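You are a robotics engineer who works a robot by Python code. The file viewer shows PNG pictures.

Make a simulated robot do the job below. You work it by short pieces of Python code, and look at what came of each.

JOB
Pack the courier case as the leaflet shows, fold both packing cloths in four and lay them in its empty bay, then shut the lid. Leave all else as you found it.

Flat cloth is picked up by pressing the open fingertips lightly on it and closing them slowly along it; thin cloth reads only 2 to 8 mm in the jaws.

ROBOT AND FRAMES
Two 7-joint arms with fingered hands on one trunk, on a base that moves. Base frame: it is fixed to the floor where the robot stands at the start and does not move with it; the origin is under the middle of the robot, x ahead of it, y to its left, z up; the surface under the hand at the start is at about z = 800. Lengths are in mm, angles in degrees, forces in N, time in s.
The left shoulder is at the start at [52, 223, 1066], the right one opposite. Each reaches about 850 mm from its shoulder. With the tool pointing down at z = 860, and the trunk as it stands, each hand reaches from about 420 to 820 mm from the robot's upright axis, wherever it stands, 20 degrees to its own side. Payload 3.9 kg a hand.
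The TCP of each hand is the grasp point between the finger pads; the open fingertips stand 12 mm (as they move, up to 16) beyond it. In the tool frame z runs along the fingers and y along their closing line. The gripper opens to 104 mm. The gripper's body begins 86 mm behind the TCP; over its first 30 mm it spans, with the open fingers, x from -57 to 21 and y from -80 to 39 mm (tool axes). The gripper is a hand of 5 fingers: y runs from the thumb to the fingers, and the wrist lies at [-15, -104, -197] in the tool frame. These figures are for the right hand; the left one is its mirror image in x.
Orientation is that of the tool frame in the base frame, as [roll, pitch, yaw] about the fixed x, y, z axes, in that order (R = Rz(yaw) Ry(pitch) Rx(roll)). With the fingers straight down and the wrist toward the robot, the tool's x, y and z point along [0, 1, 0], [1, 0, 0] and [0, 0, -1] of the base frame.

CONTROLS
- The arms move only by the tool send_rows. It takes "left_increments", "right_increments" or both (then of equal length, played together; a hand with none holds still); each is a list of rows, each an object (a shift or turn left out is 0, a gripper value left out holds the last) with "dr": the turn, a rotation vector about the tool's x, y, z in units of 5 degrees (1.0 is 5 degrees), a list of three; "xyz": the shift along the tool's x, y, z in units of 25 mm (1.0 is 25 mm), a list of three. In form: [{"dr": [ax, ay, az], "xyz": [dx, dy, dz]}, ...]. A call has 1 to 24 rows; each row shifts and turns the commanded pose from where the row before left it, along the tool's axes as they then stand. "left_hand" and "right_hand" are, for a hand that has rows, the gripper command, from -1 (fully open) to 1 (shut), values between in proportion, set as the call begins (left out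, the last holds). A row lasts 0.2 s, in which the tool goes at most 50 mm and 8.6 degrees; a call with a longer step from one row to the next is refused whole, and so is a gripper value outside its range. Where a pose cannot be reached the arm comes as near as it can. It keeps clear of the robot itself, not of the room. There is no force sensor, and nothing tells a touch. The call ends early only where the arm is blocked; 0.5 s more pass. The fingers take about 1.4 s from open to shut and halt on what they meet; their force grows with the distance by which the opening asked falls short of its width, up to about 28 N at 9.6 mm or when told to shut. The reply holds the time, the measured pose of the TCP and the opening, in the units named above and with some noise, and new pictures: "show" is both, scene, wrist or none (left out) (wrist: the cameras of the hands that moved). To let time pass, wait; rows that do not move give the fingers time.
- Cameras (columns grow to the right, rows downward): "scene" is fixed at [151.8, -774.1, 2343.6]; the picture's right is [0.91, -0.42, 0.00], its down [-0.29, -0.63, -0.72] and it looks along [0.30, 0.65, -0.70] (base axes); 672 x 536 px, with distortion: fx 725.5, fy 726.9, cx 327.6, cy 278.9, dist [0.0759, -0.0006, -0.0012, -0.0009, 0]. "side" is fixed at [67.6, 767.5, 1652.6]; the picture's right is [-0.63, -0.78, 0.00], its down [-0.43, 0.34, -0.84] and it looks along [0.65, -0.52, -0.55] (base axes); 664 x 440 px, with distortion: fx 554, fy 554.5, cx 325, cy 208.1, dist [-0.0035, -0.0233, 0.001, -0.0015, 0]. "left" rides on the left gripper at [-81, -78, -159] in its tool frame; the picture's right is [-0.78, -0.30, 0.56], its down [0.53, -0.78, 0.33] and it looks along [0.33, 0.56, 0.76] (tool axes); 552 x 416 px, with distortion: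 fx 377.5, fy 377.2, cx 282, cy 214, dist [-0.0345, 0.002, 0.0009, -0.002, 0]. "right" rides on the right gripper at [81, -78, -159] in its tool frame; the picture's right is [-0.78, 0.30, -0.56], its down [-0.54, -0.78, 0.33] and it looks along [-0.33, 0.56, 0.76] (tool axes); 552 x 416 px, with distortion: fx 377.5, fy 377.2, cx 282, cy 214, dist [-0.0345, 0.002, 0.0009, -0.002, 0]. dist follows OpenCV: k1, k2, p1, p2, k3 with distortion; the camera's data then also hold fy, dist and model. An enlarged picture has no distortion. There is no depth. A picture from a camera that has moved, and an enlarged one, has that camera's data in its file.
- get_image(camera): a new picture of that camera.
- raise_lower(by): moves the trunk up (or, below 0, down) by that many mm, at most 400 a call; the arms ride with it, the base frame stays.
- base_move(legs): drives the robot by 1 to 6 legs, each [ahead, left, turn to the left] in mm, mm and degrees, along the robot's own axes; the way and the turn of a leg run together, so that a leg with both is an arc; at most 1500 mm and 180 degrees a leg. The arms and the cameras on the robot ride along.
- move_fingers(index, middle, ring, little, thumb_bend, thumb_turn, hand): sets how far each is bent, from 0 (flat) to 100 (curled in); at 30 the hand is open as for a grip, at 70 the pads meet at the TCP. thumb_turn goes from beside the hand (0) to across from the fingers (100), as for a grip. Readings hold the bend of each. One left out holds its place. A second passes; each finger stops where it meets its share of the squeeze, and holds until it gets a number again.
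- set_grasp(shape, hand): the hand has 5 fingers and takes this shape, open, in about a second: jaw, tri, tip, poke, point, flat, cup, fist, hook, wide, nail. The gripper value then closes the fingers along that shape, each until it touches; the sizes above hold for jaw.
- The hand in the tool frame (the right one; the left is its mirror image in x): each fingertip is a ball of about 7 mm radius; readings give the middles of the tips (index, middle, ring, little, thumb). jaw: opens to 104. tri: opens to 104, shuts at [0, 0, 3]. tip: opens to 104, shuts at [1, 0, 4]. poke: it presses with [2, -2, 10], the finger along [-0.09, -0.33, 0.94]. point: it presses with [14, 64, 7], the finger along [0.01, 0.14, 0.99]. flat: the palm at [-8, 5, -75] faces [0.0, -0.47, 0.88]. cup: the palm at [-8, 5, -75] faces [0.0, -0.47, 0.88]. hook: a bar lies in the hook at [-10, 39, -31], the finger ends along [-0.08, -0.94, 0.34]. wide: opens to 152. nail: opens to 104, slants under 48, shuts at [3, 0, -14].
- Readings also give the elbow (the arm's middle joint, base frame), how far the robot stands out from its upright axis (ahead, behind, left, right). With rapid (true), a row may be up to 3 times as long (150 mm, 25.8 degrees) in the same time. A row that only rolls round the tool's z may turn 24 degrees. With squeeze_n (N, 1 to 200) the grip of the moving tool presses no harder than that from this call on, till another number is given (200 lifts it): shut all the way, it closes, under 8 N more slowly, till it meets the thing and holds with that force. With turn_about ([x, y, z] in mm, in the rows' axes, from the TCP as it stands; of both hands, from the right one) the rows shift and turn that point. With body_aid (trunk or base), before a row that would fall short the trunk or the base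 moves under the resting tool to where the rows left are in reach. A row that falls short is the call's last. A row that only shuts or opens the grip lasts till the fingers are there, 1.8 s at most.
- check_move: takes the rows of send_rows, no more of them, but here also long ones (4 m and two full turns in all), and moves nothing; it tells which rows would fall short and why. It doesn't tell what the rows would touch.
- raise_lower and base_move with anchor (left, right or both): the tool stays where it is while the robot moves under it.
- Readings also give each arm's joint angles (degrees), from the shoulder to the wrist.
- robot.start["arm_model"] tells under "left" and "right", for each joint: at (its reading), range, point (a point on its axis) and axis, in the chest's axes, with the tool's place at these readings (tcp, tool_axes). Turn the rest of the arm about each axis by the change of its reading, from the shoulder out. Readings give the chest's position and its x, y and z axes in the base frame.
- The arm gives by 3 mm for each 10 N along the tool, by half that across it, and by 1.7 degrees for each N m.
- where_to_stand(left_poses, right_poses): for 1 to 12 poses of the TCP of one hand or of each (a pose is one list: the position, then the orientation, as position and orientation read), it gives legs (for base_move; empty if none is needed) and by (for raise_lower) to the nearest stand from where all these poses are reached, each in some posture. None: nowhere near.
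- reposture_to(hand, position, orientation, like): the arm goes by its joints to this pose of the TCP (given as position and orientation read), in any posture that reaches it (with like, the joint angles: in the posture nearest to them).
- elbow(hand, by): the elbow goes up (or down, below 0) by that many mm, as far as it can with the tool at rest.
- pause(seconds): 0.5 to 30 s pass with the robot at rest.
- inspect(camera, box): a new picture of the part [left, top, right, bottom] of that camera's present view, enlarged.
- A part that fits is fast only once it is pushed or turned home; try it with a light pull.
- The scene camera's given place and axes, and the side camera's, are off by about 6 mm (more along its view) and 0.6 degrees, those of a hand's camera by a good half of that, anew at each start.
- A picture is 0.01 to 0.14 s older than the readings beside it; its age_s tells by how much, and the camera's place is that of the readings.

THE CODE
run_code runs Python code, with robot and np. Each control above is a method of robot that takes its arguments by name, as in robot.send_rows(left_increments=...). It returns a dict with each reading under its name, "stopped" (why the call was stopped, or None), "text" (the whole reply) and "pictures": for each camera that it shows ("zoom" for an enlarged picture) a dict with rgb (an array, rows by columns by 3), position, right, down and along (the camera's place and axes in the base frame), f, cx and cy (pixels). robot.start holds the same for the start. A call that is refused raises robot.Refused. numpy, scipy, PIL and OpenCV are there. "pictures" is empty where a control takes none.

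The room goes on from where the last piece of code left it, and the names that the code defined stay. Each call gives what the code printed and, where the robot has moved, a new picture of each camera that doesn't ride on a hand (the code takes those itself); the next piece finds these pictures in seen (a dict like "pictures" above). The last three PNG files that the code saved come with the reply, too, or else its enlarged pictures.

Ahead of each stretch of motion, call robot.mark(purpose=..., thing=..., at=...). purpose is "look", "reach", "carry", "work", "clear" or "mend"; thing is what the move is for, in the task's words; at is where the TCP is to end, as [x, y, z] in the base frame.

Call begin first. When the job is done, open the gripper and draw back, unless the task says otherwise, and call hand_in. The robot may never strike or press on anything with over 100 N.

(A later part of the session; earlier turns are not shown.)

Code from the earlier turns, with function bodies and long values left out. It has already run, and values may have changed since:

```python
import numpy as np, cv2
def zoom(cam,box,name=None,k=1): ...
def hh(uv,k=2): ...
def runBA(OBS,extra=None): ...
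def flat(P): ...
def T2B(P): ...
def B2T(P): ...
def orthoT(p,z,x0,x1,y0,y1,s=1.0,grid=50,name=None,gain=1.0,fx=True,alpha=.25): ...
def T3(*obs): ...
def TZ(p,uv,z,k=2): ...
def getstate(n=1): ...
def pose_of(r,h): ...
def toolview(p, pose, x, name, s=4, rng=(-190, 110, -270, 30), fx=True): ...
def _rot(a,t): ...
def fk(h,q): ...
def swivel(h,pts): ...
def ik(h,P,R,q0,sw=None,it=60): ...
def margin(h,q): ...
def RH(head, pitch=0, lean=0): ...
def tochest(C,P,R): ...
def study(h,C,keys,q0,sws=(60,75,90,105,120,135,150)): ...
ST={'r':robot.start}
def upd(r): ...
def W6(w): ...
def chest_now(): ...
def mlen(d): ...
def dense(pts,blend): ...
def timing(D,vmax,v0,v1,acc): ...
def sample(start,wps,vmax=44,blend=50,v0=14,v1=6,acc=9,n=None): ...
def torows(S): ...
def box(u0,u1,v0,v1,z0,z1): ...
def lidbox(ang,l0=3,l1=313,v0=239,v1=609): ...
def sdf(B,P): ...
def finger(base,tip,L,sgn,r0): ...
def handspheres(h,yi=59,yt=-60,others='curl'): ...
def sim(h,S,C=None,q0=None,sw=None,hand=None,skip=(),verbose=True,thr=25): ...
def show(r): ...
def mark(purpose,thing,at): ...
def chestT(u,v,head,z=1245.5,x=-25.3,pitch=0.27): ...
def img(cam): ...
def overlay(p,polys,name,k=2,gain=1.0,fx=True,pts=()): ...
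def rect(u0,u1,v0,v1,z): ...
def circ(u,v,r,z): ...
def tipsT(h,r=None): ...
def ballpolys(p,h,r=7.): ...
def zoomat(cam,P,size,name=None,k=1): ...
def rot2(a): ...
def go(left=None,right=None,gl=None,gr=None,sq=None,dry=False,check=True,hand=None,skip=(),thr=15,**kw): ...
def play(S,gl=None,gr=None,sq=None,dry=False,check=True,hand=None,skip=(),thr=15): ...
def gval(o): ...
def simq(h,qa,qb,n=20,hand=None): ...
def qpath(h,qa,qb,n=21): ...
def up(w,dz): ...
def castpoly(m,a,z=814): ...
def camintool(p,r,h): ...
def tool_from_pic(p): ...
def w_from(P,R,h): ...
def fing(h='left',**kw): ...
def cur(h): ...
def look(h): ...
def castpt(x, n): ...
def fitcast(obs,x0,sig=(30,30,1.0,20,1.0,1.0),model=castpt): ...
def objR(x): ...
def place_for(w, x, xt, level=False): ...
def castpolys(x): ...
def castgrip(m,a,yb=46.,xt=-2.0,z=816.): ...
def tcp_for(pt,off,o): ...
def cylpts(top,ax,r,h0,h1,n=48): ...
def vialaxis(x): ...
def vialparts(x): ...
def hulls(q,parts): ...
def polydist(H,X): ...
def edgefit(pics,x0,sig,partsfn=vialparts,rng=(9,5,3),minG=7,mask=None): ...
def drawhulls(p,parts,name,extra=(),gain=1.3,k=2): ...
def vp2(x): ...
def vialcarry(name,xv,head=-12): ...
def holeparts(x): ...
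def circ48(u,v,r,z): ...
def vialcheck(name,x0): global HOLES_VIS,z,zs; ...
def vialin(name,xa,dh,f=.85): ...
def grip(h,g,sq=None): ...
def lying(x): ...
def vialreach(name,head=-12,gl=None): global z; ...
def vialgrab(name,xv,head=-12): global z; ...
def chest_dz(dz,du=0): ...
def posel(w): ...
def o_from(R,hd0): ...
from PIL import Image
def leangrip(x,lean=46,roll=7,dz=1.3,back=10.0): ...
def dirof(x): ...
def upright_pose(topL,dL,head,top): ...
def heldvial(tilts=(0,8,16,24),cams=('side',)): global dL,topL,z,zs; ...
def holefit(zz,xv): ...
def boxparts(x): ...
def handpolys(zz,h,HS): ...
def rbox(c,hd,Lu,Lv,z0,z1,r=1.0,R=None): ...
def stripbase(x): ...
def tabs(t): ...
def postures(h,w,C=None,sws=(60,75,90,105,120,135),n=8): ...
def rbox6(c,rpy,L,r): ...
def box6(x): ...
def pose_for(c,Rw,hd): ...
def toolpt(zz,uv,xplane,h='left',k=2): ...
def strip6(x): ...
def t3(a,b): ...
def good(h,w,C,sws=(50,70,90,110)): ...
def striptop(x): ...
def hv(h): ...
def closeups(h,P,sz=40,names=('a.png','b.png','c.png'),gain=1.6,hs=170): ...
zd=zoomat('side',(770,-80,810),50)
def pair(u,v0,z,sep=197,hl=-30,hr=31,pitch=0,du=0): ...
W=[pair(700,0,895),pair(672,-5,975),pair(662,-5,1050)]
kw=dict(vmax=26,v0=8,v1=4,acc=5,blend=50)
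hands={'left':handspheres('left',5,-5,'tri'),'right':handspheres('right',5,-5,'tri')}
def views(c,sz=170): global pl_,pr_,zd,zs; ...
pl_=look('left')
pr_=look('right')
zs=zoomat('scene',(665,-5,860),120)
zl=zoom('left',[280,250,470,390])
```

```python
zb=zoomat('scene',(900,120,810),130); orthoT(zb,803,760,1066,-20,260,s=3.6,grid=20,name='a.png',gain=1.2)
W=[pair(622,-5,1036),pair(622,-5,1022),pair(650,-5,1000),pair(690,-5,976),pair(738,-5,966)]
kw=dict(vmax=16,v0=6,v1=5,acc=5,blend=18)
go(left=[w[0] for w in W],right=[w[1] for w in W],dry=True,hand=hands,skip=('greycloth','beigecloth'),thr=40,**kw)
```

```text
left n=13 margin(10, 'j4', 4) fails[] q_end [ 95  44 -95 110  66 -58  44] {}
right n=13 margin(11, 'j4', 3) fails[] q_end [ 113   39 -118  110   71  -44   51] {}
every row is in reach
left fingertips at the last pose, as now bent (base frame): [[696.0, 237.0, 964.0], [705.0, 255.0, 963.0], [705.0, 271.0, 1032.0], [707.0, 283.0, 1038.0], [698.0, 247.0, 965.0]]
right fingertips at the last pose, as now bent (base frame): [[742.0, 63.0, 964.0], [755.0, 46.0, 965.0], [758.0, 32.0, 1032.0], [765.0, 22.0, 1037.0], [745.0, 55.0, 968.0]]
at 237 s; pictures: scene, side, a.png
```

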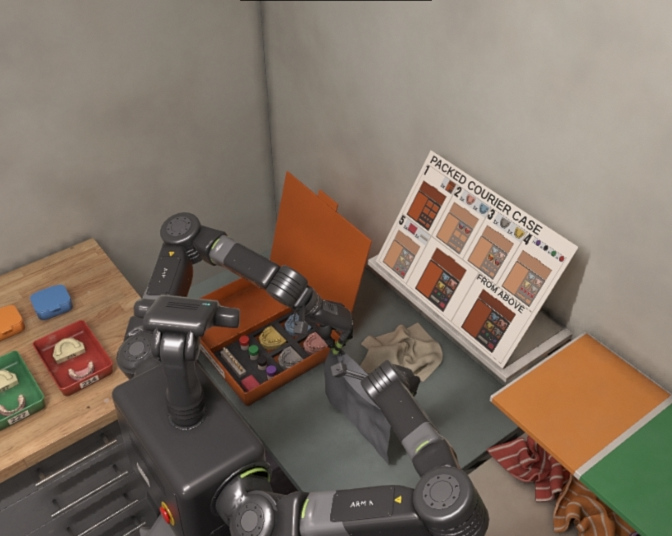

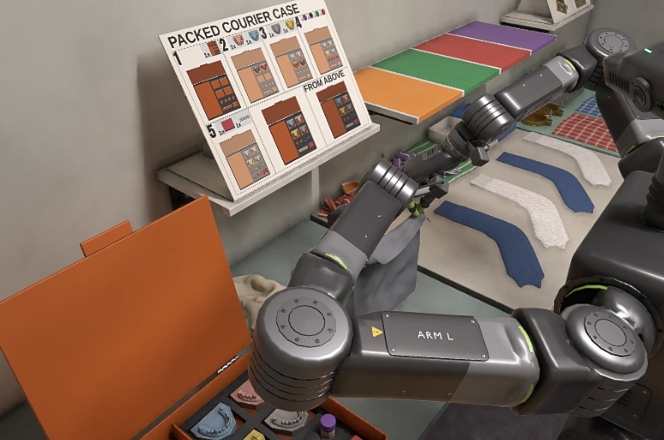

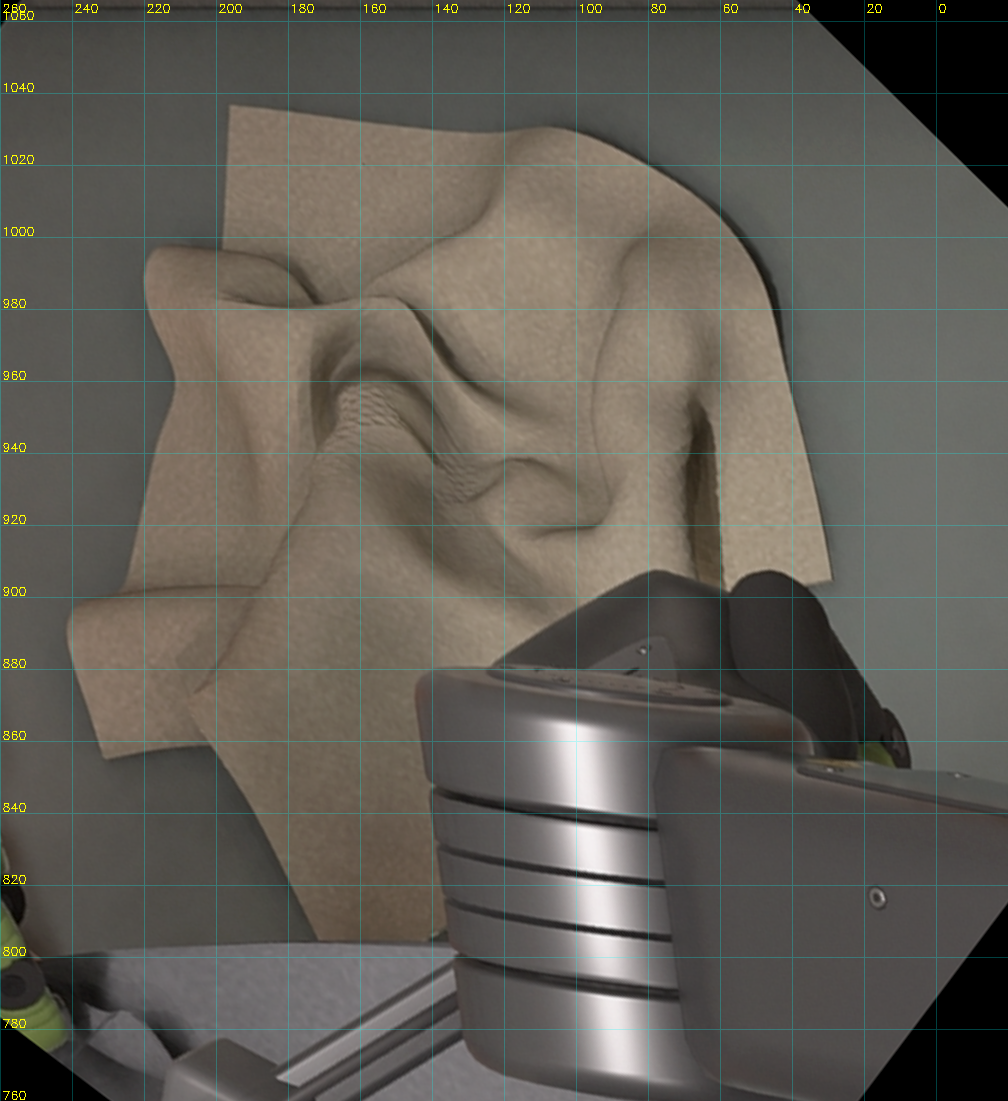

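```python
v0=-25
W=[pair(622,v0,1036),pair(622,v0,1022),pair(650,v0,1000),pair(690,v0,976),pair(735,v0,966)]
mark('work','grey cloth',[665,v0,820])
r=go(left=[w[0] for w in W],right=[w[1] for w in W],**kw)
views((700,v0,860),150)
```

```text
t=240.5 rows=13 stopped=None
 left: [733.7  73.7 966.6 -30.3  -0.   -0.1] err [-1.3  0.2  0.6 -0.3 -0.  -0.1] open 0.0 q [ 97  41 -98 110  65 -57  48] sw 96 elbow [ 524.2  415.  1194.2]
 right: [ 736.  -123.8  965.7   30.9   -0.1    0. ] err [ 1.  -0.3 -0.3 -0.1 -0.1  0. ] open 2.1 q [ 116   42 -121  111   72  -41   49] sw 113 elbow [ 504.3 -437.1 1264.5]
at 240 s; pictures: scene, side, a.png, b.png, c.png
```

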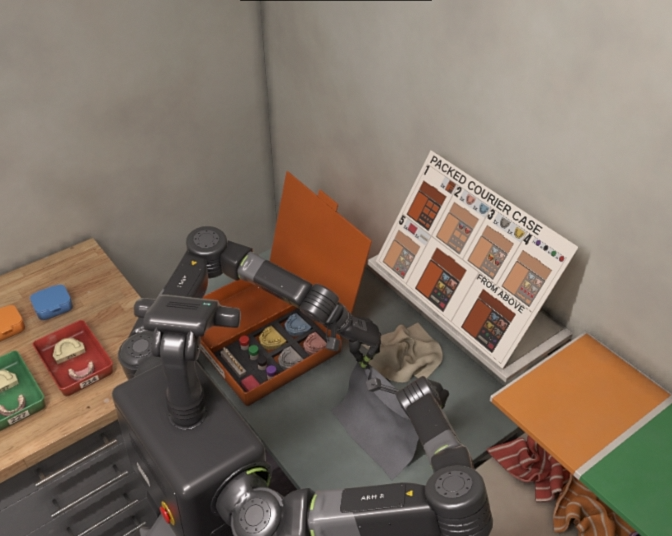

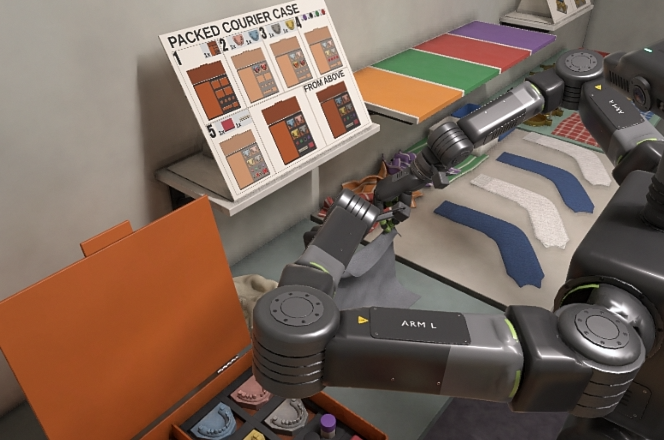

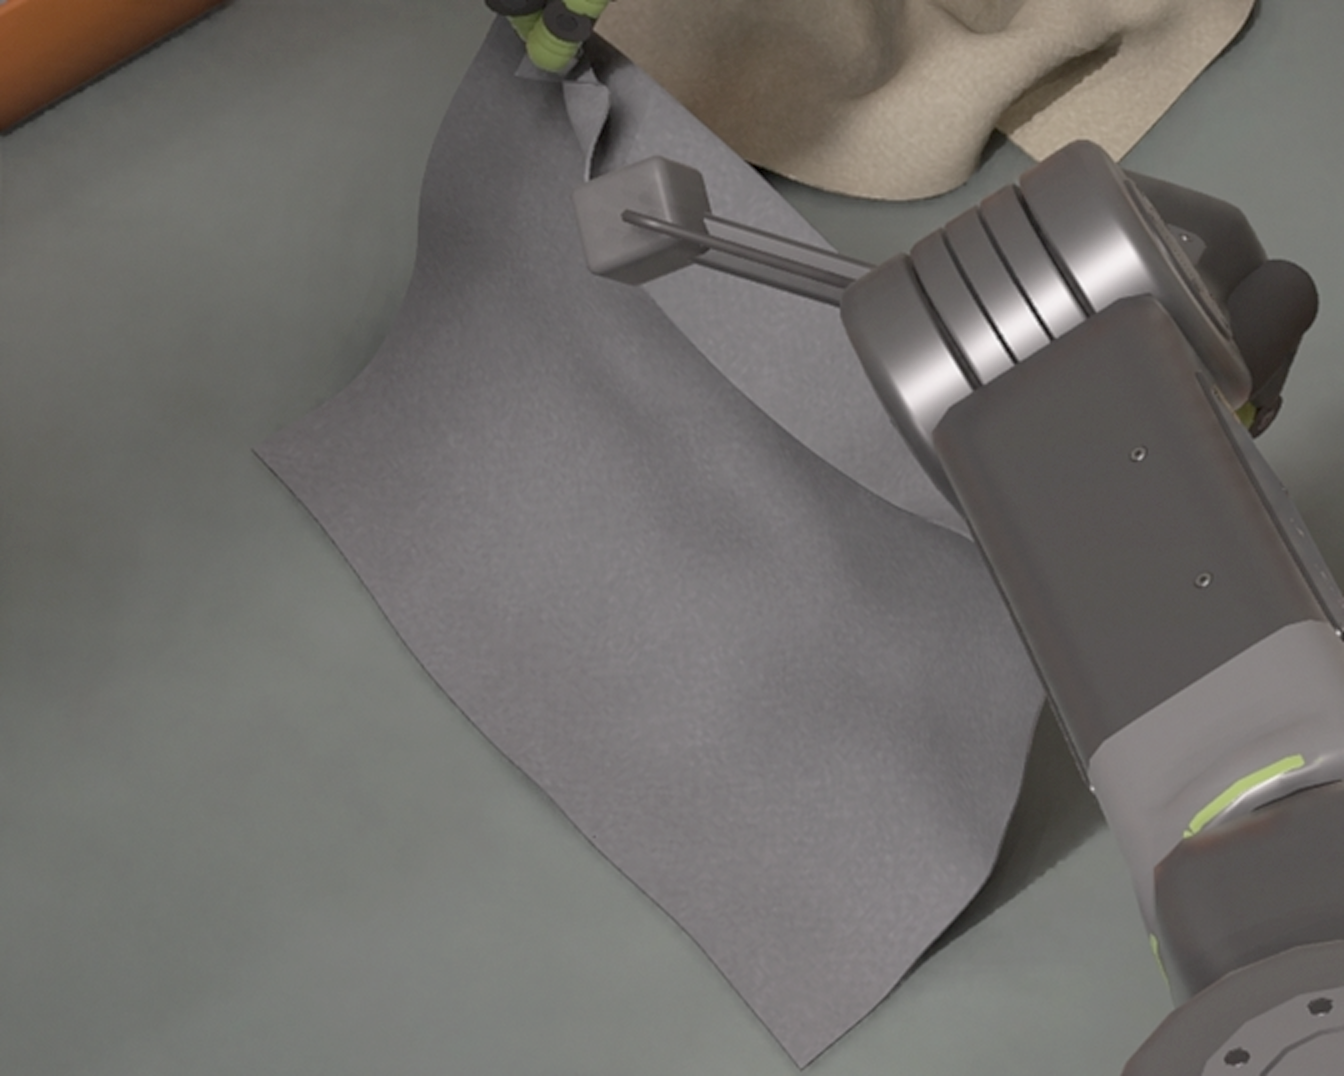

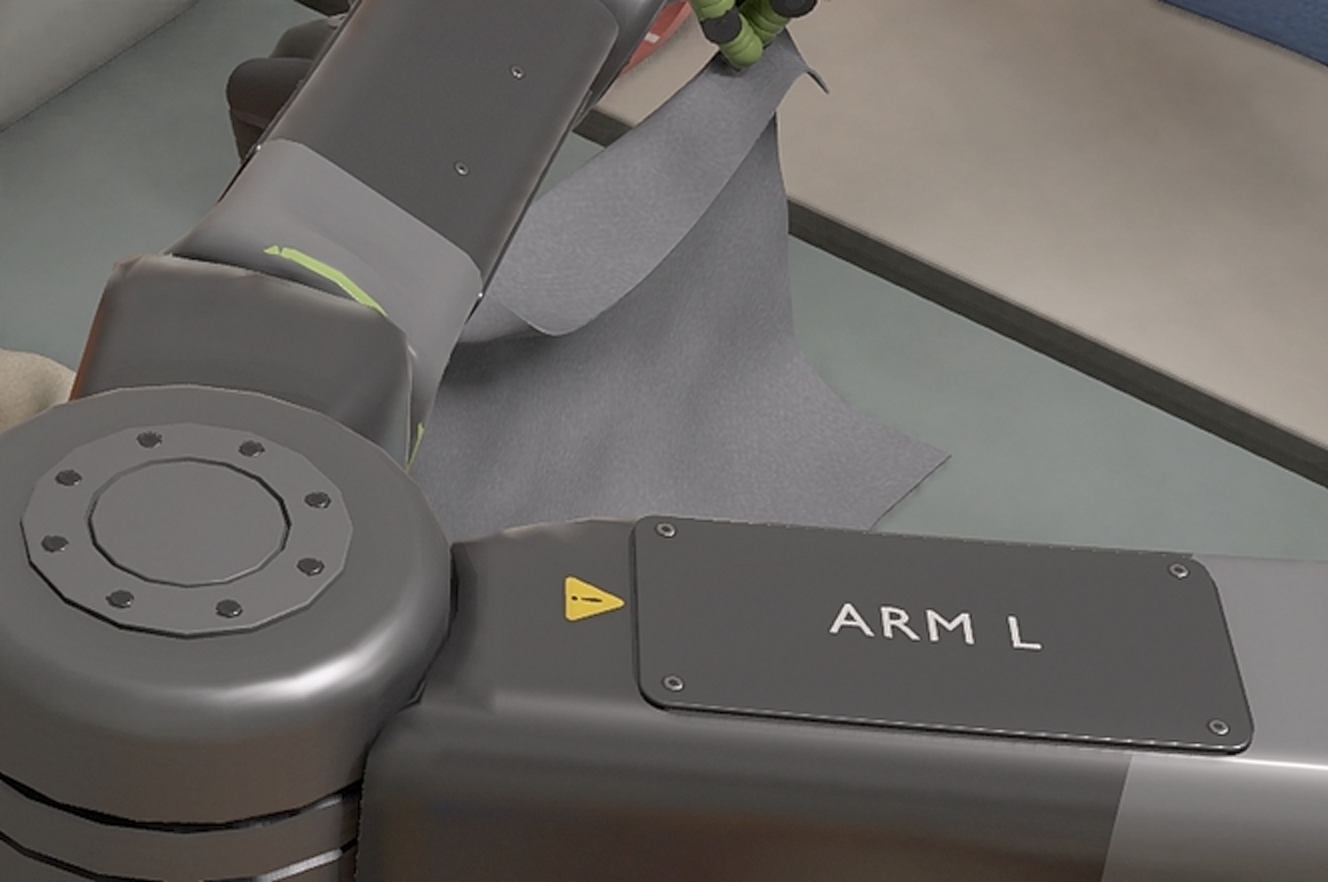

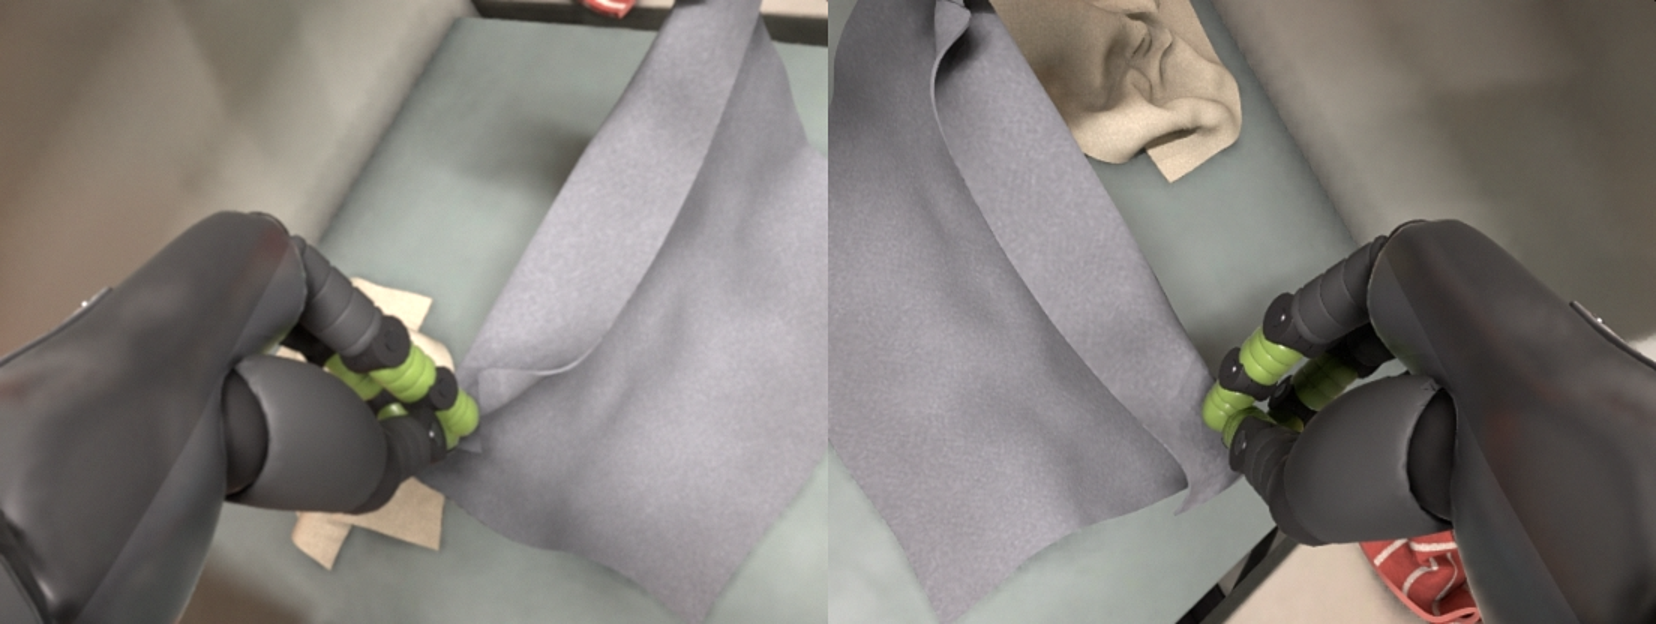

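```python
hL=TZ(zs,(253,450),801.5); hR=TZ(zs,(803,1068),801.5); print(hL,hR,np.linalg.norm(hL-hR),TZ(zs,(520,770),801.5))
uh=(hL[0]+hR[0])/2; du=hL[0]-hR[0]; print(uh,du)
wl=cur('left'); wr=cur('right'); print('tips rel: left v',92.4-91.9,'right',-115.4+102.7)
```

```text
[653.4 104.4 801.5] [ 650.4 -142.   801.5] 246.36315863827818 [647.9 -25.1 801.5]
651.8925981747512 3.0183544839665046
tips rel: left v 0.5 right -12.700000000000003
at 240 s; pictures: none, as the robot has not moved
```

```python
W=[pair(768,v0,925),pair(778,v0,900),pair(750,v0,898),pair(715,v0,885),pair(690,v0,858)]
kw=dict(vmax=16,v0=6,v1=4,acc=5,blend=14)
r=go(left=[w[0] for w in W],right=[w[1] for w in W],**kw)
views((705,-20,820),130)
```

```text
t=244.1 rows=13 stopped=None
 left: [691.2  74.6 857.1 -29.7   0.    0.4] err [ 1.2  1.1 -0.9  0.3  0.   0.4] open 0.0 q [  84   42 -103  116   43  -54   61] sw 96 elbow [ 517.9  417.8 1129. ]
 right: [ 693.4 -122.1  858.8   30.9   -0.1    0. ] err [ 3.4  1.4  0.8 -0.1 -0.1  0. ] open 0.1 q [  99   44 -122  117   44  -42   67] sw 111 elbow [ 516.7 -443.6 1196.1]
at 244 s; pictures: scene, side, a.png, b.png, c.png
```

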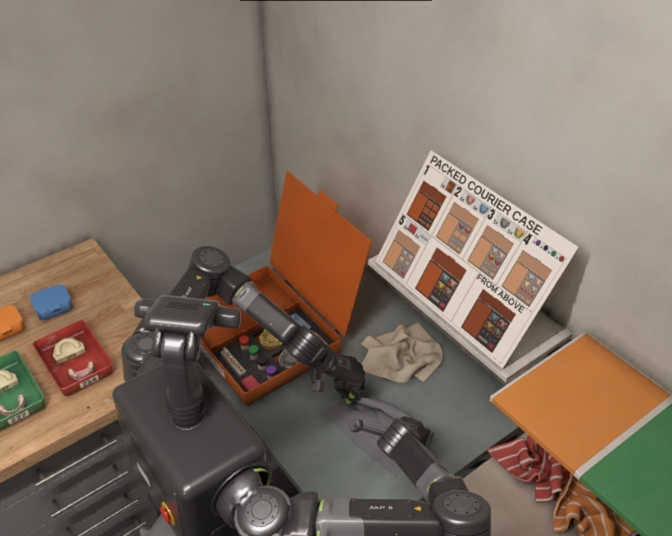

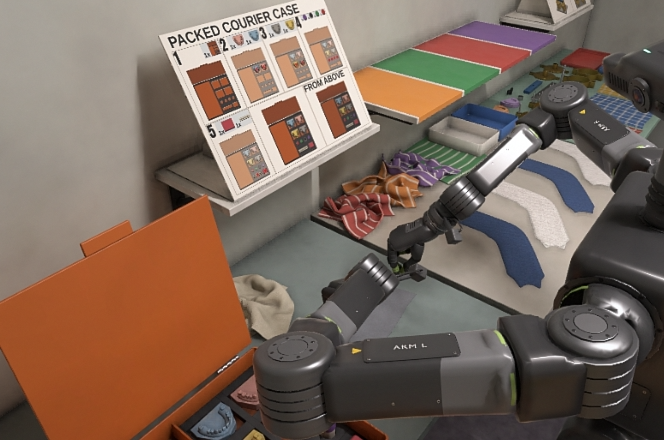

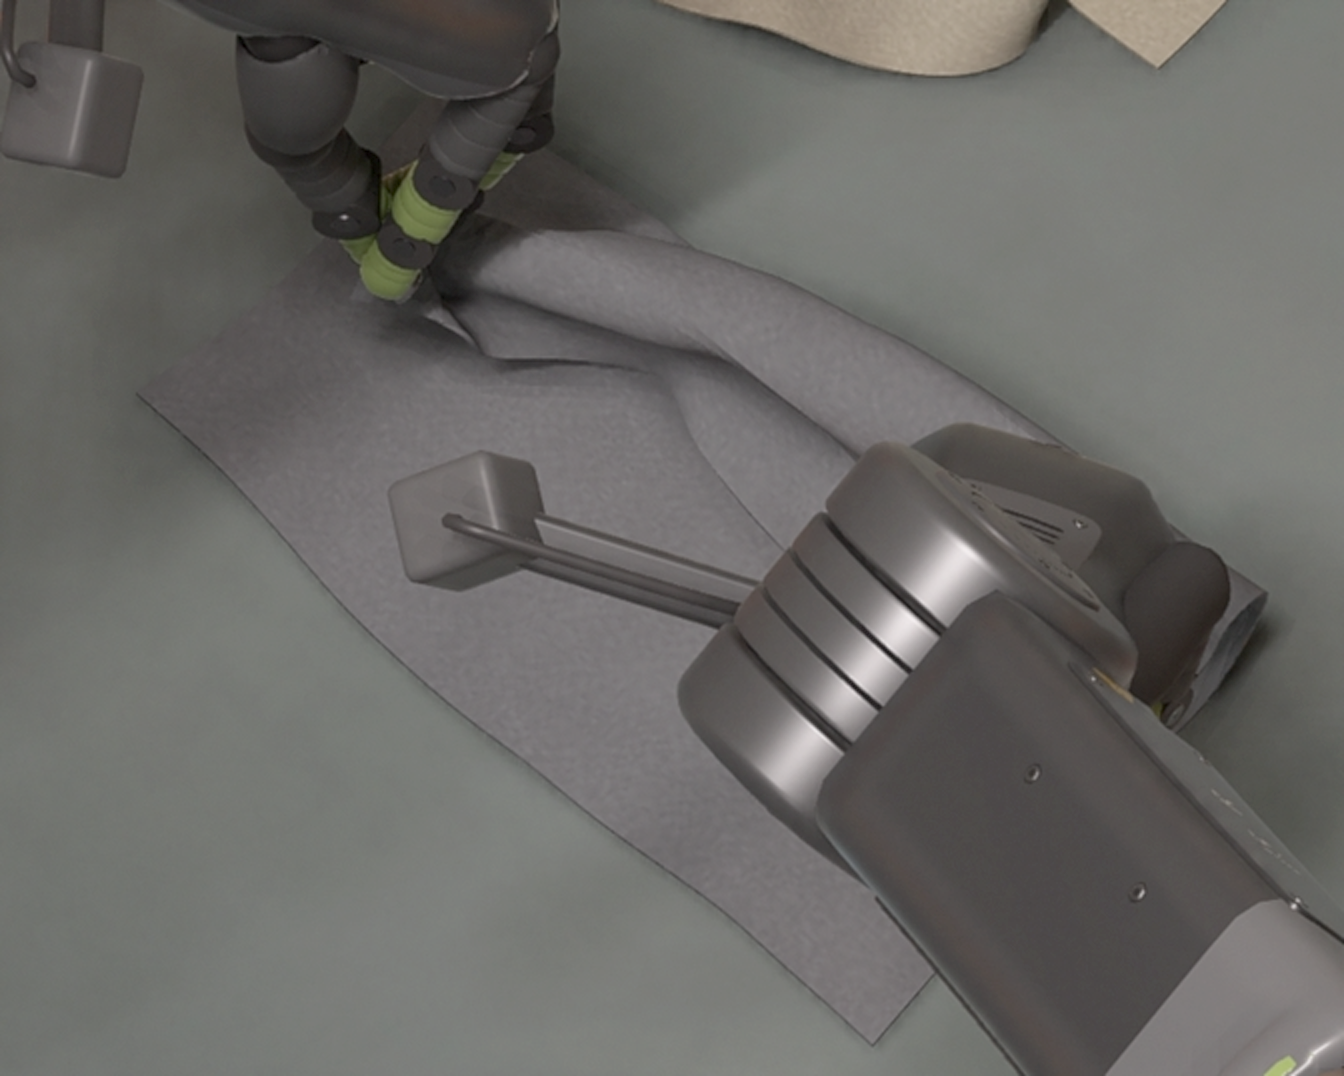

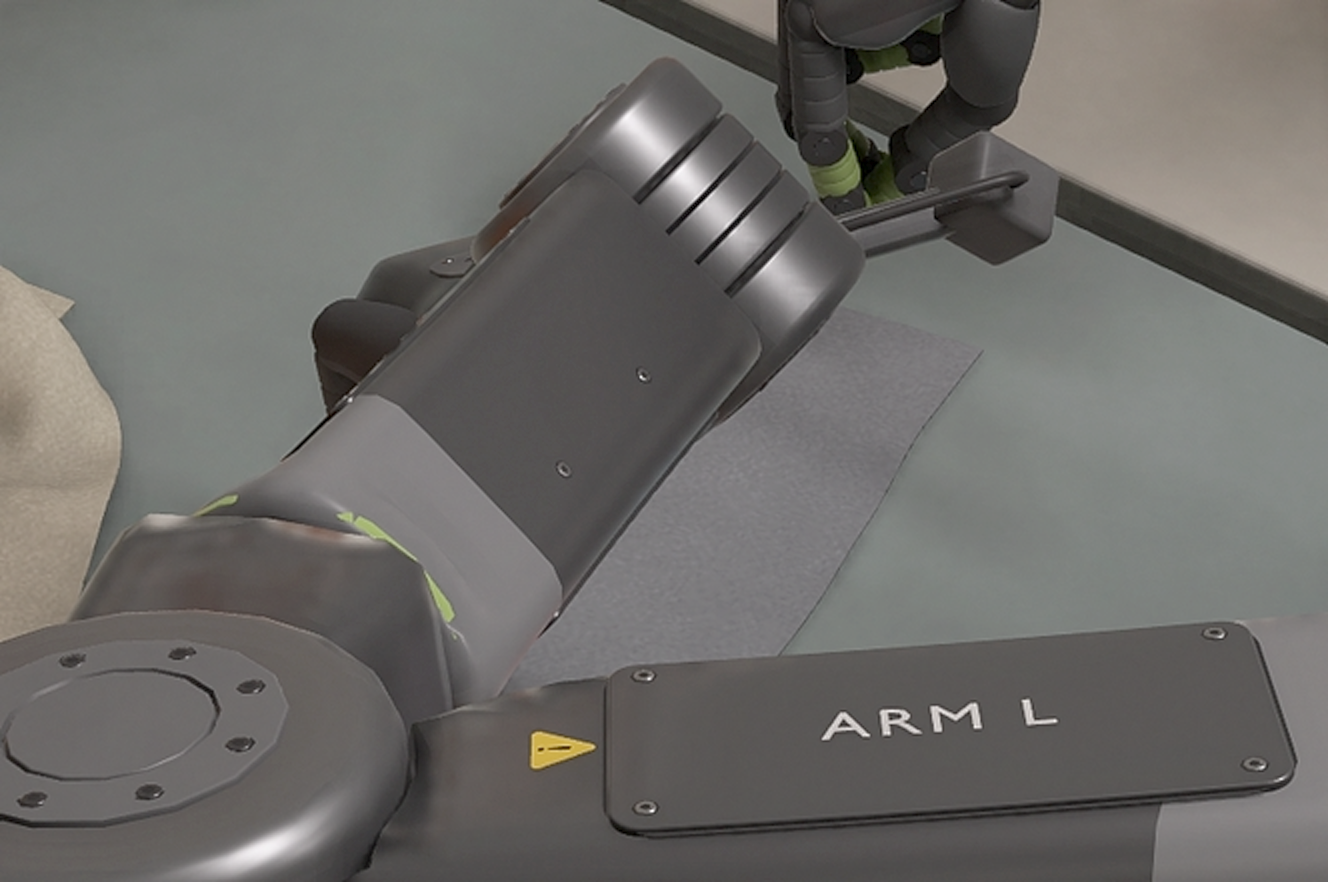

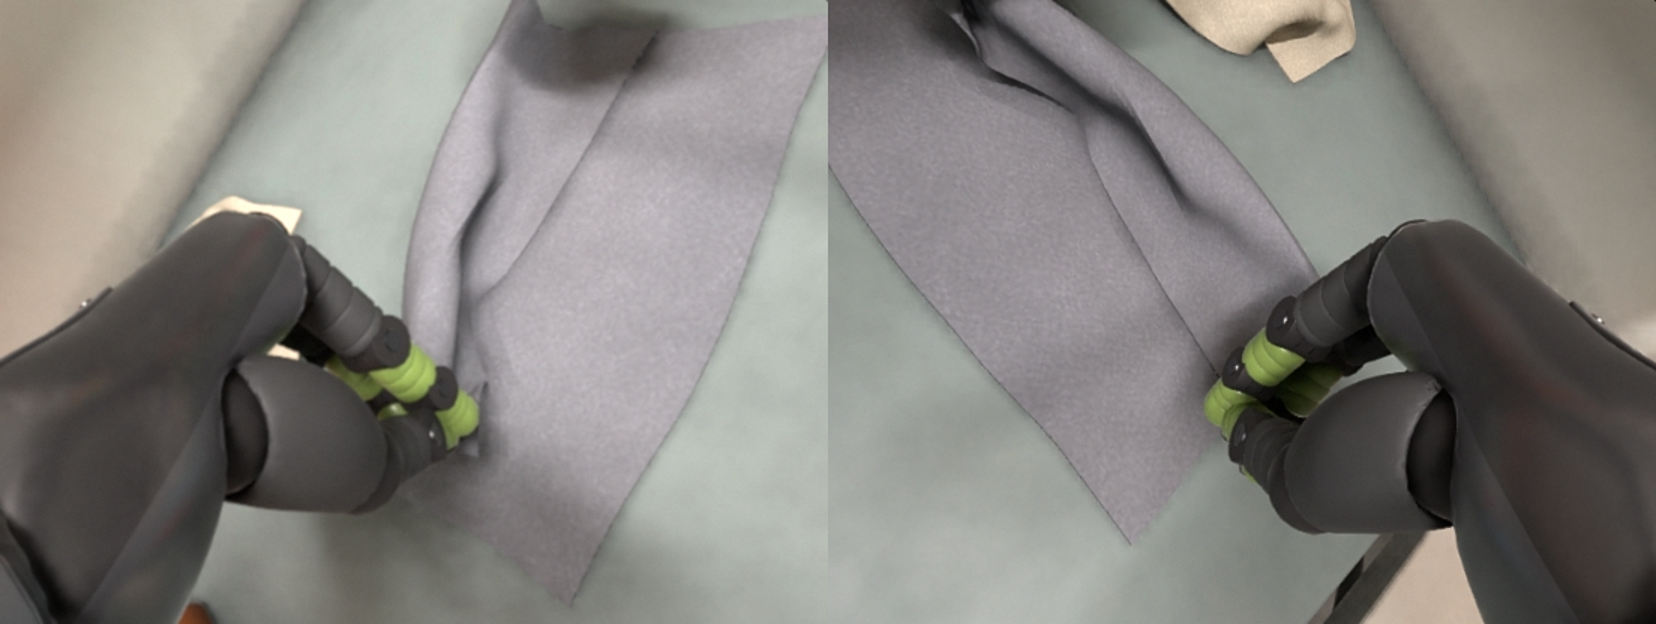

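```python
orthoT(pl_,803,630,830,-170,130,s=4,grid=20,name='a.png',gain=1.3)
zl=zoom('left',[310,0,520,160]); drawhulls(zl,[],'b.png',gain=1.6)
orthoT(zs,803,630,830,-170,130,s=4,grid=20,name='c.png',gain=1.4)
print(ST['r']['right_fingertips'])
```

```text
[[8.3, 6.8, 5.1], [-9.5, -5.1, -1.5], [-24.8, -4.1, -65.1], [-36.5, -6.2, -69.7], [2.3, 4.2, -1.0]]
at 244 s; pictures: a.png, b.png, c.png
```

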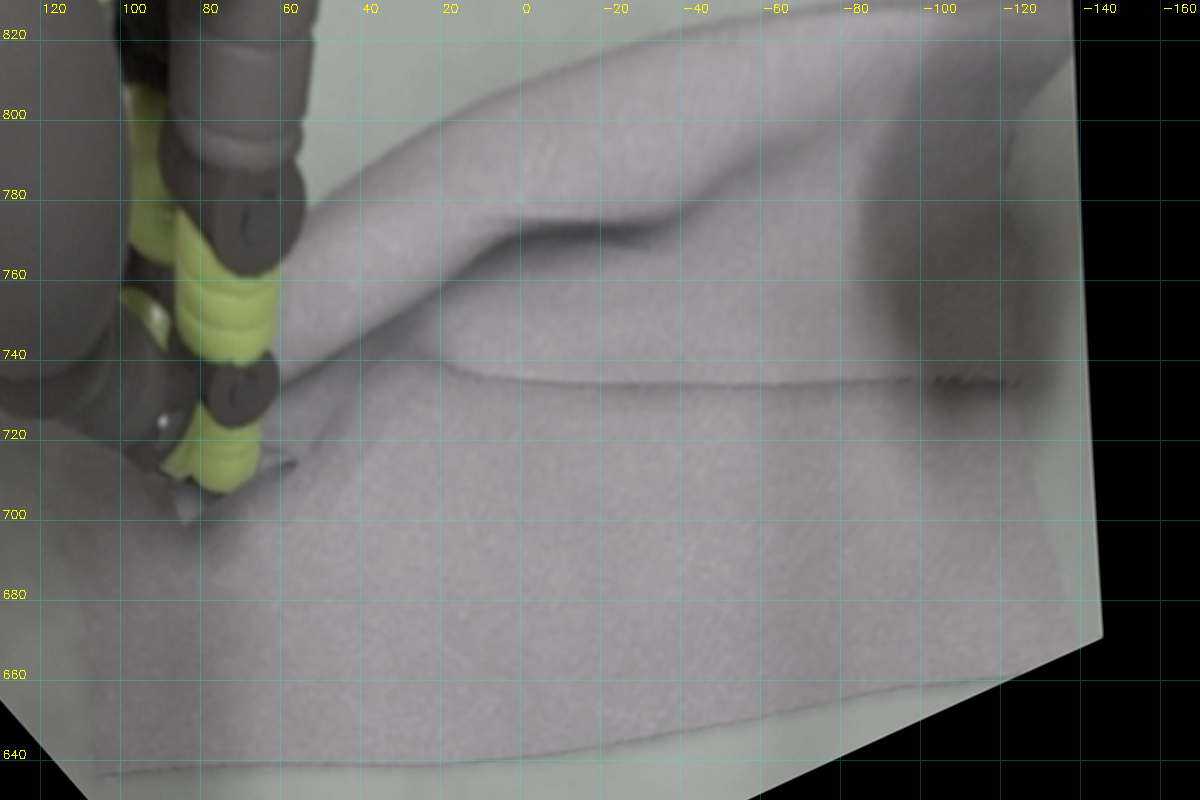

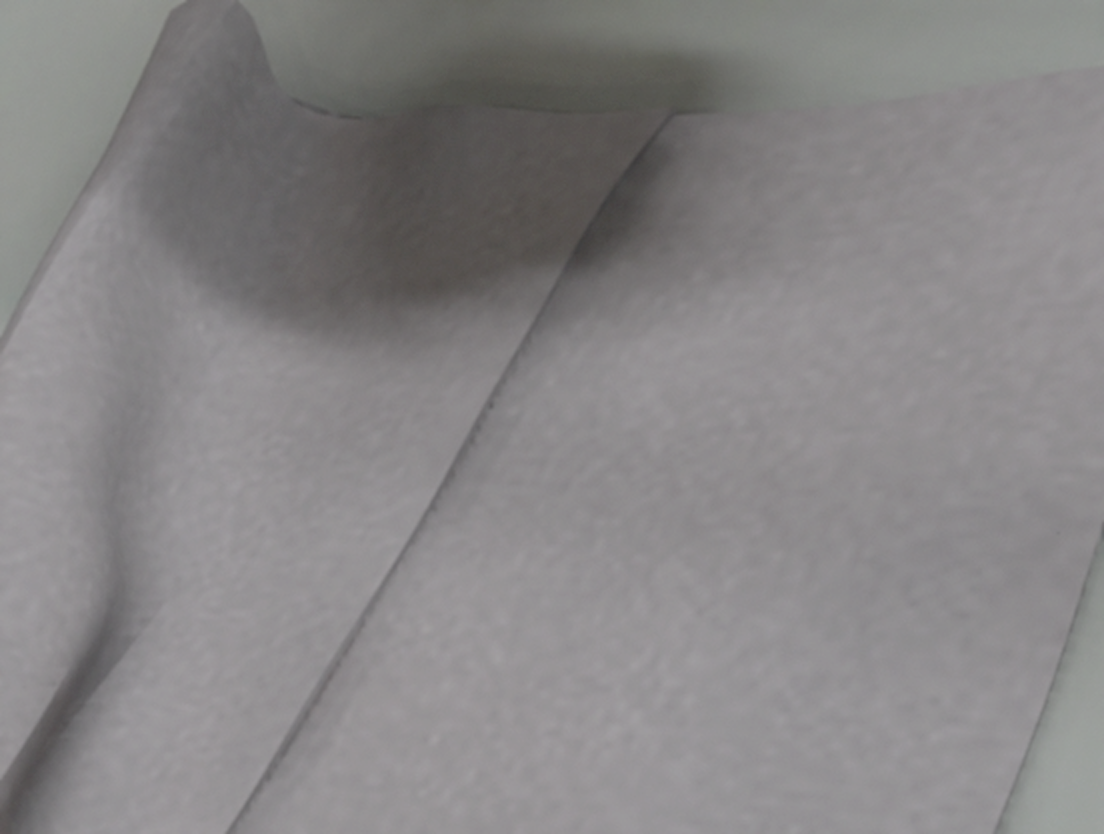

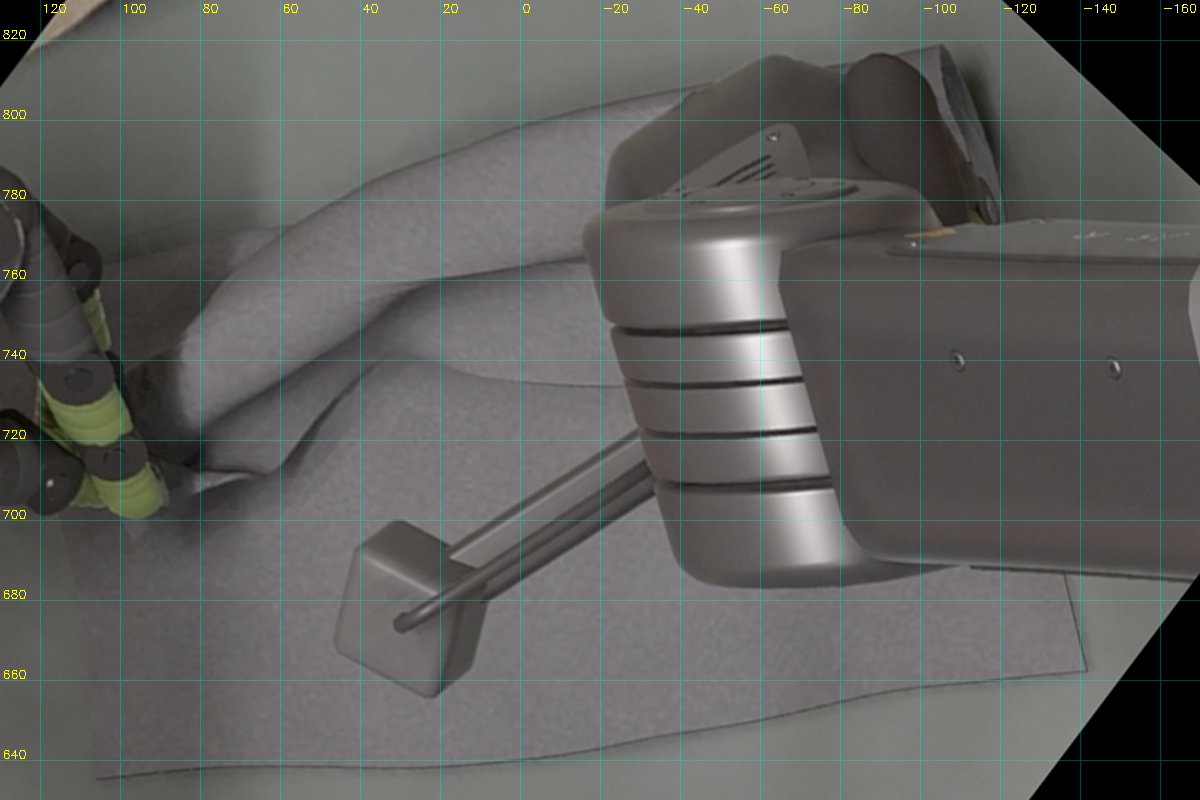

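```python
import inspect as _i
print(cur('left'),cur('right'))
views((720,-10,805),360)
```

```text
[690.4  74.8 857.5 -29.8   0.1   0.3] [ 692.1 -122.6  858.2   30.9   -0.2   -0. ]
at 244 s; pictures: a.png, b.png, c.png
```

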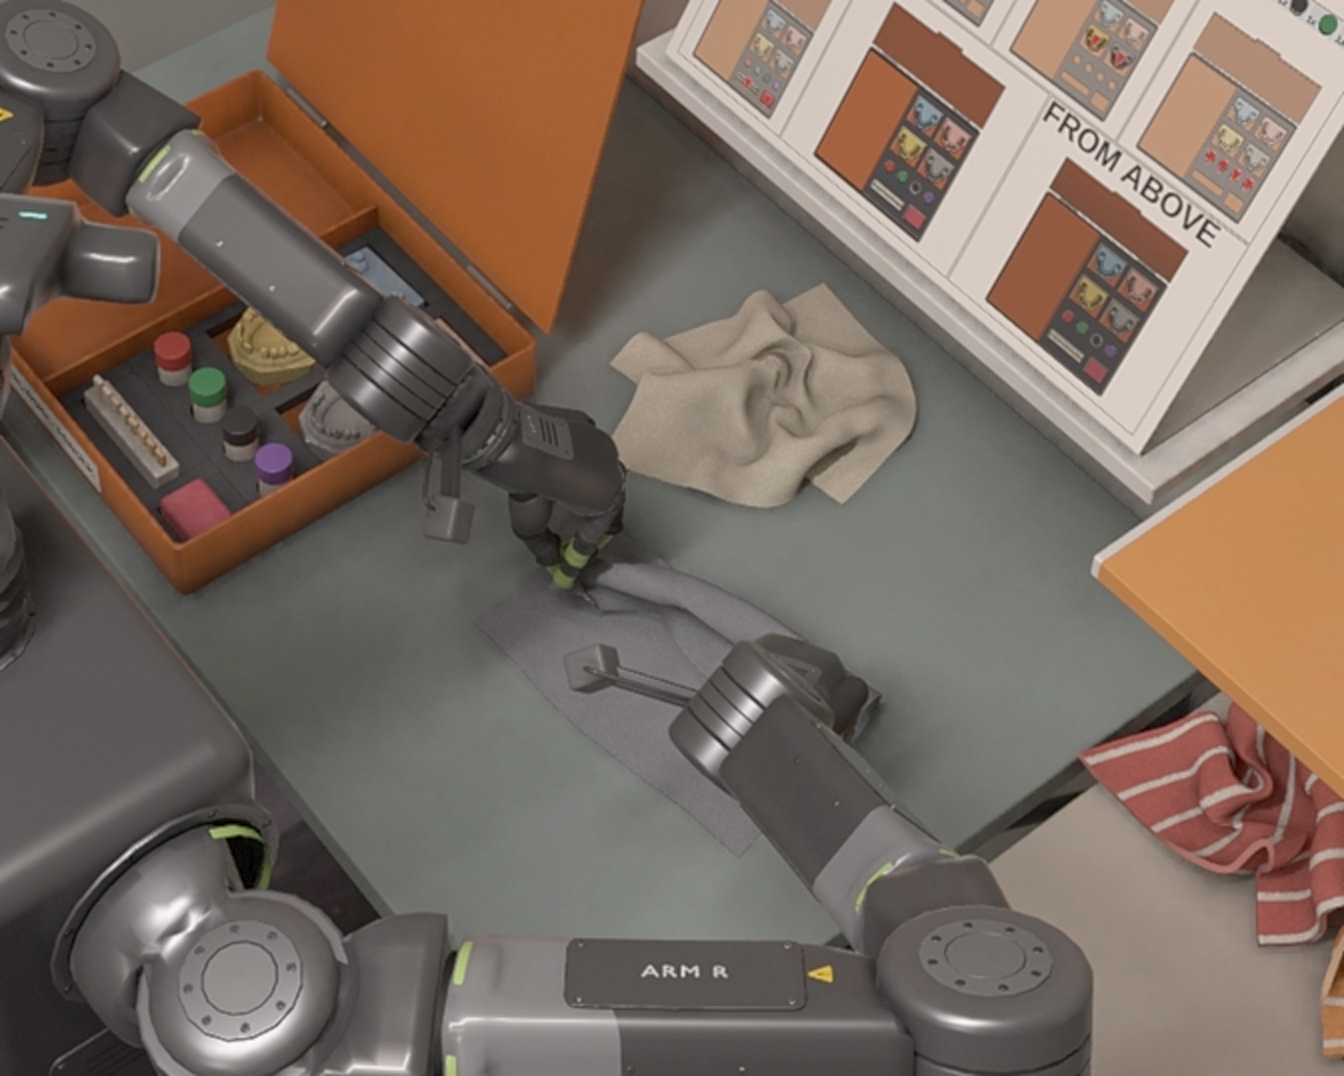

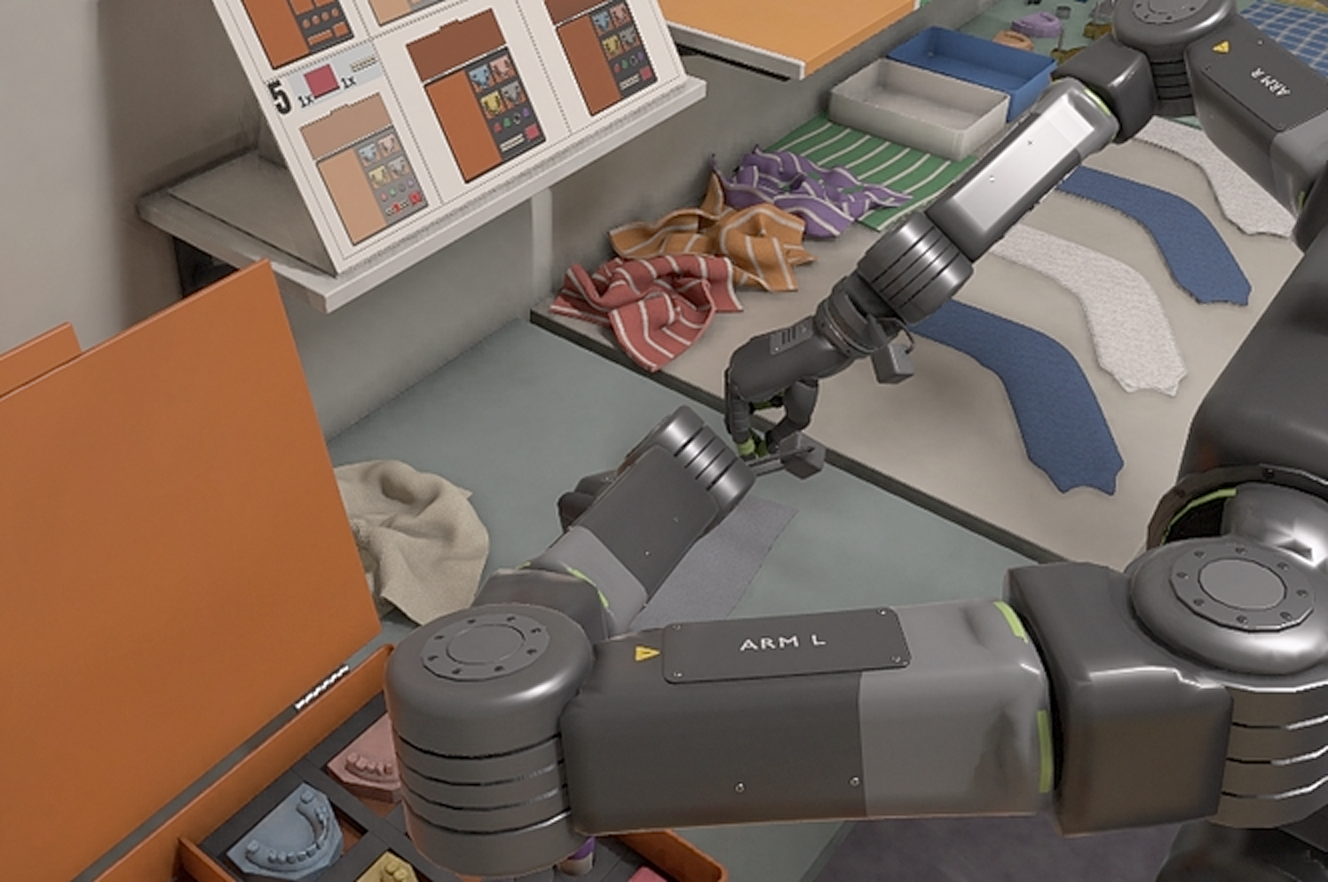

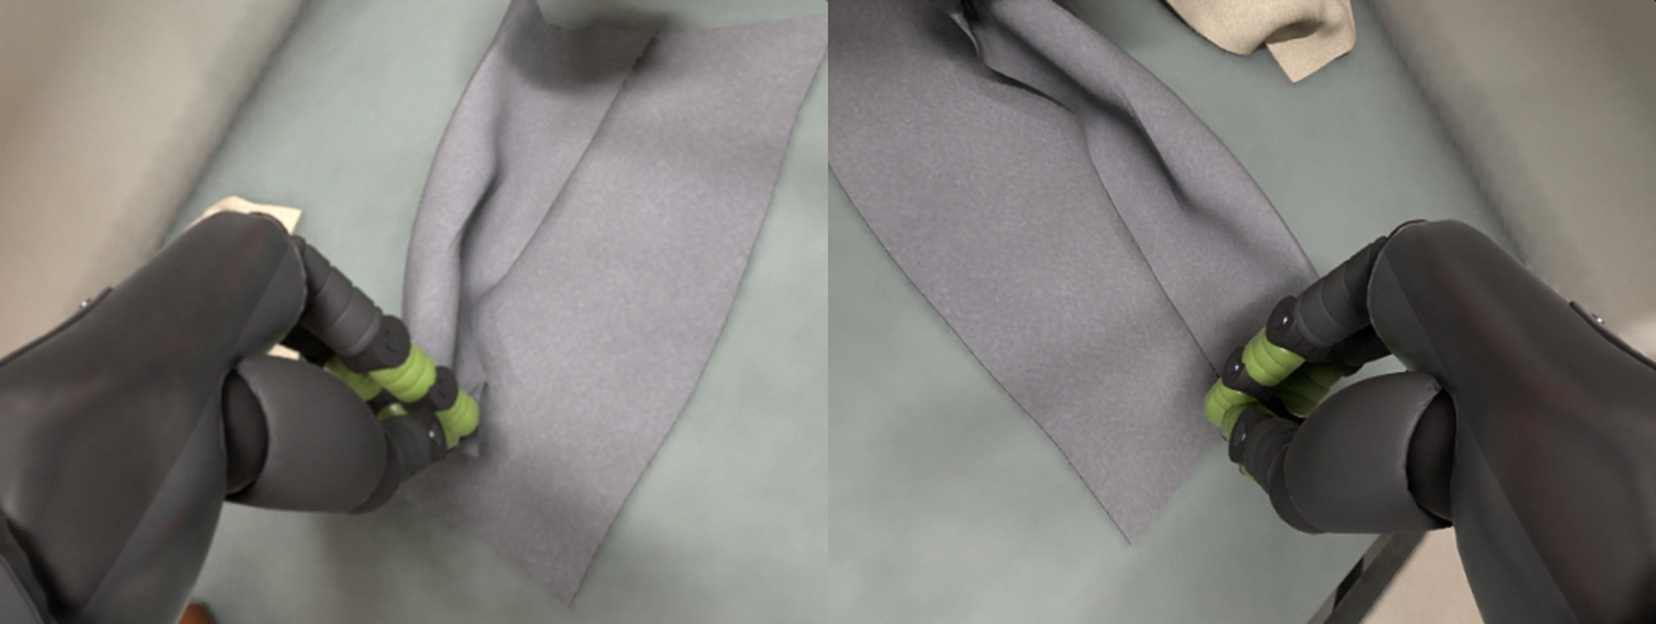

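```python
z1=zoomat('left',(750,-110,808),150); drawhulls(z1,[],'a.png',gain=1.6)
z2=zoomat('right',(745,-70,808),220); drawhulls(z2,[],'b.png',gain=1.6)
o1=orthoT(pl_,804,600,860,-190,140,s=2.5,grid=20,gain=1.5); o2=orthoT(pr_,804,600,860,-190,140,s=2.5,grid=20,gain=1.5)
Image.fromarray(np.hstack([o1,o2])).save('c.png')
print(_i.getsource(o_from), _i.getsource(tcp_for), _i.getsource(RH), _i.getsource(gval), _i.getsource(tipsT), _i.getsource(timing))
```

```text
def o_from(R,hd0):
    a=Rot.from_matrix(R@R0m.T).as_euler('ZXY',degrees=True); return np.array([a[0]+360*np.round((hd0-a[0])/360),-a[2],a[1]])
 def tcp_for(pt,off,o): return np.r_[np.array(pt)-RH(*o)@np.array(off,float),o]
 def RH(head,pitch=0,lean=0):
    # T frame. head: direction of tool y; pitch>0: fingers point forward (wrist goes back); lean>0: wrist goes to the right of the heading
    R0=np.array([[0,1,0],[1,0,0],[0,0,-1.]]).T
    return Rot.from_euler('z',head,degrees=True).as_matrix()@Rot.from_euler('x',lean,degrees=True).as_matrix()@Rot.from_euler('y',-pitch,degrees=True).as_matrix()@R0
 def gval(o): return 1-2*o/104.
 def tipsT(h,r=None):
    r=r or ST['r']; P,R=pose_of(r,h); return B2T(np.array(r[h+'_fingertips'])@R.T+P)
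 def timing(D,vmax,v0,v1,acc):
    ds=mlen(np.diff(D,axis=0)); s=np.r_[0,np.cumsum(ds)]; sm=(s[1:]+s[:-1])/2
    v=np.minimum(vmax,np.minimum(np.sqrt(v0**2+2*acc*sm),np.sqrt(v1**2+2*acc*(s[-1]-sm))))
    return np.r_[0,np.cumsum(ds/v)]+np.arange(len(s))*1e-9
at 244 s; pictures: a.png, b.png, c.png
```

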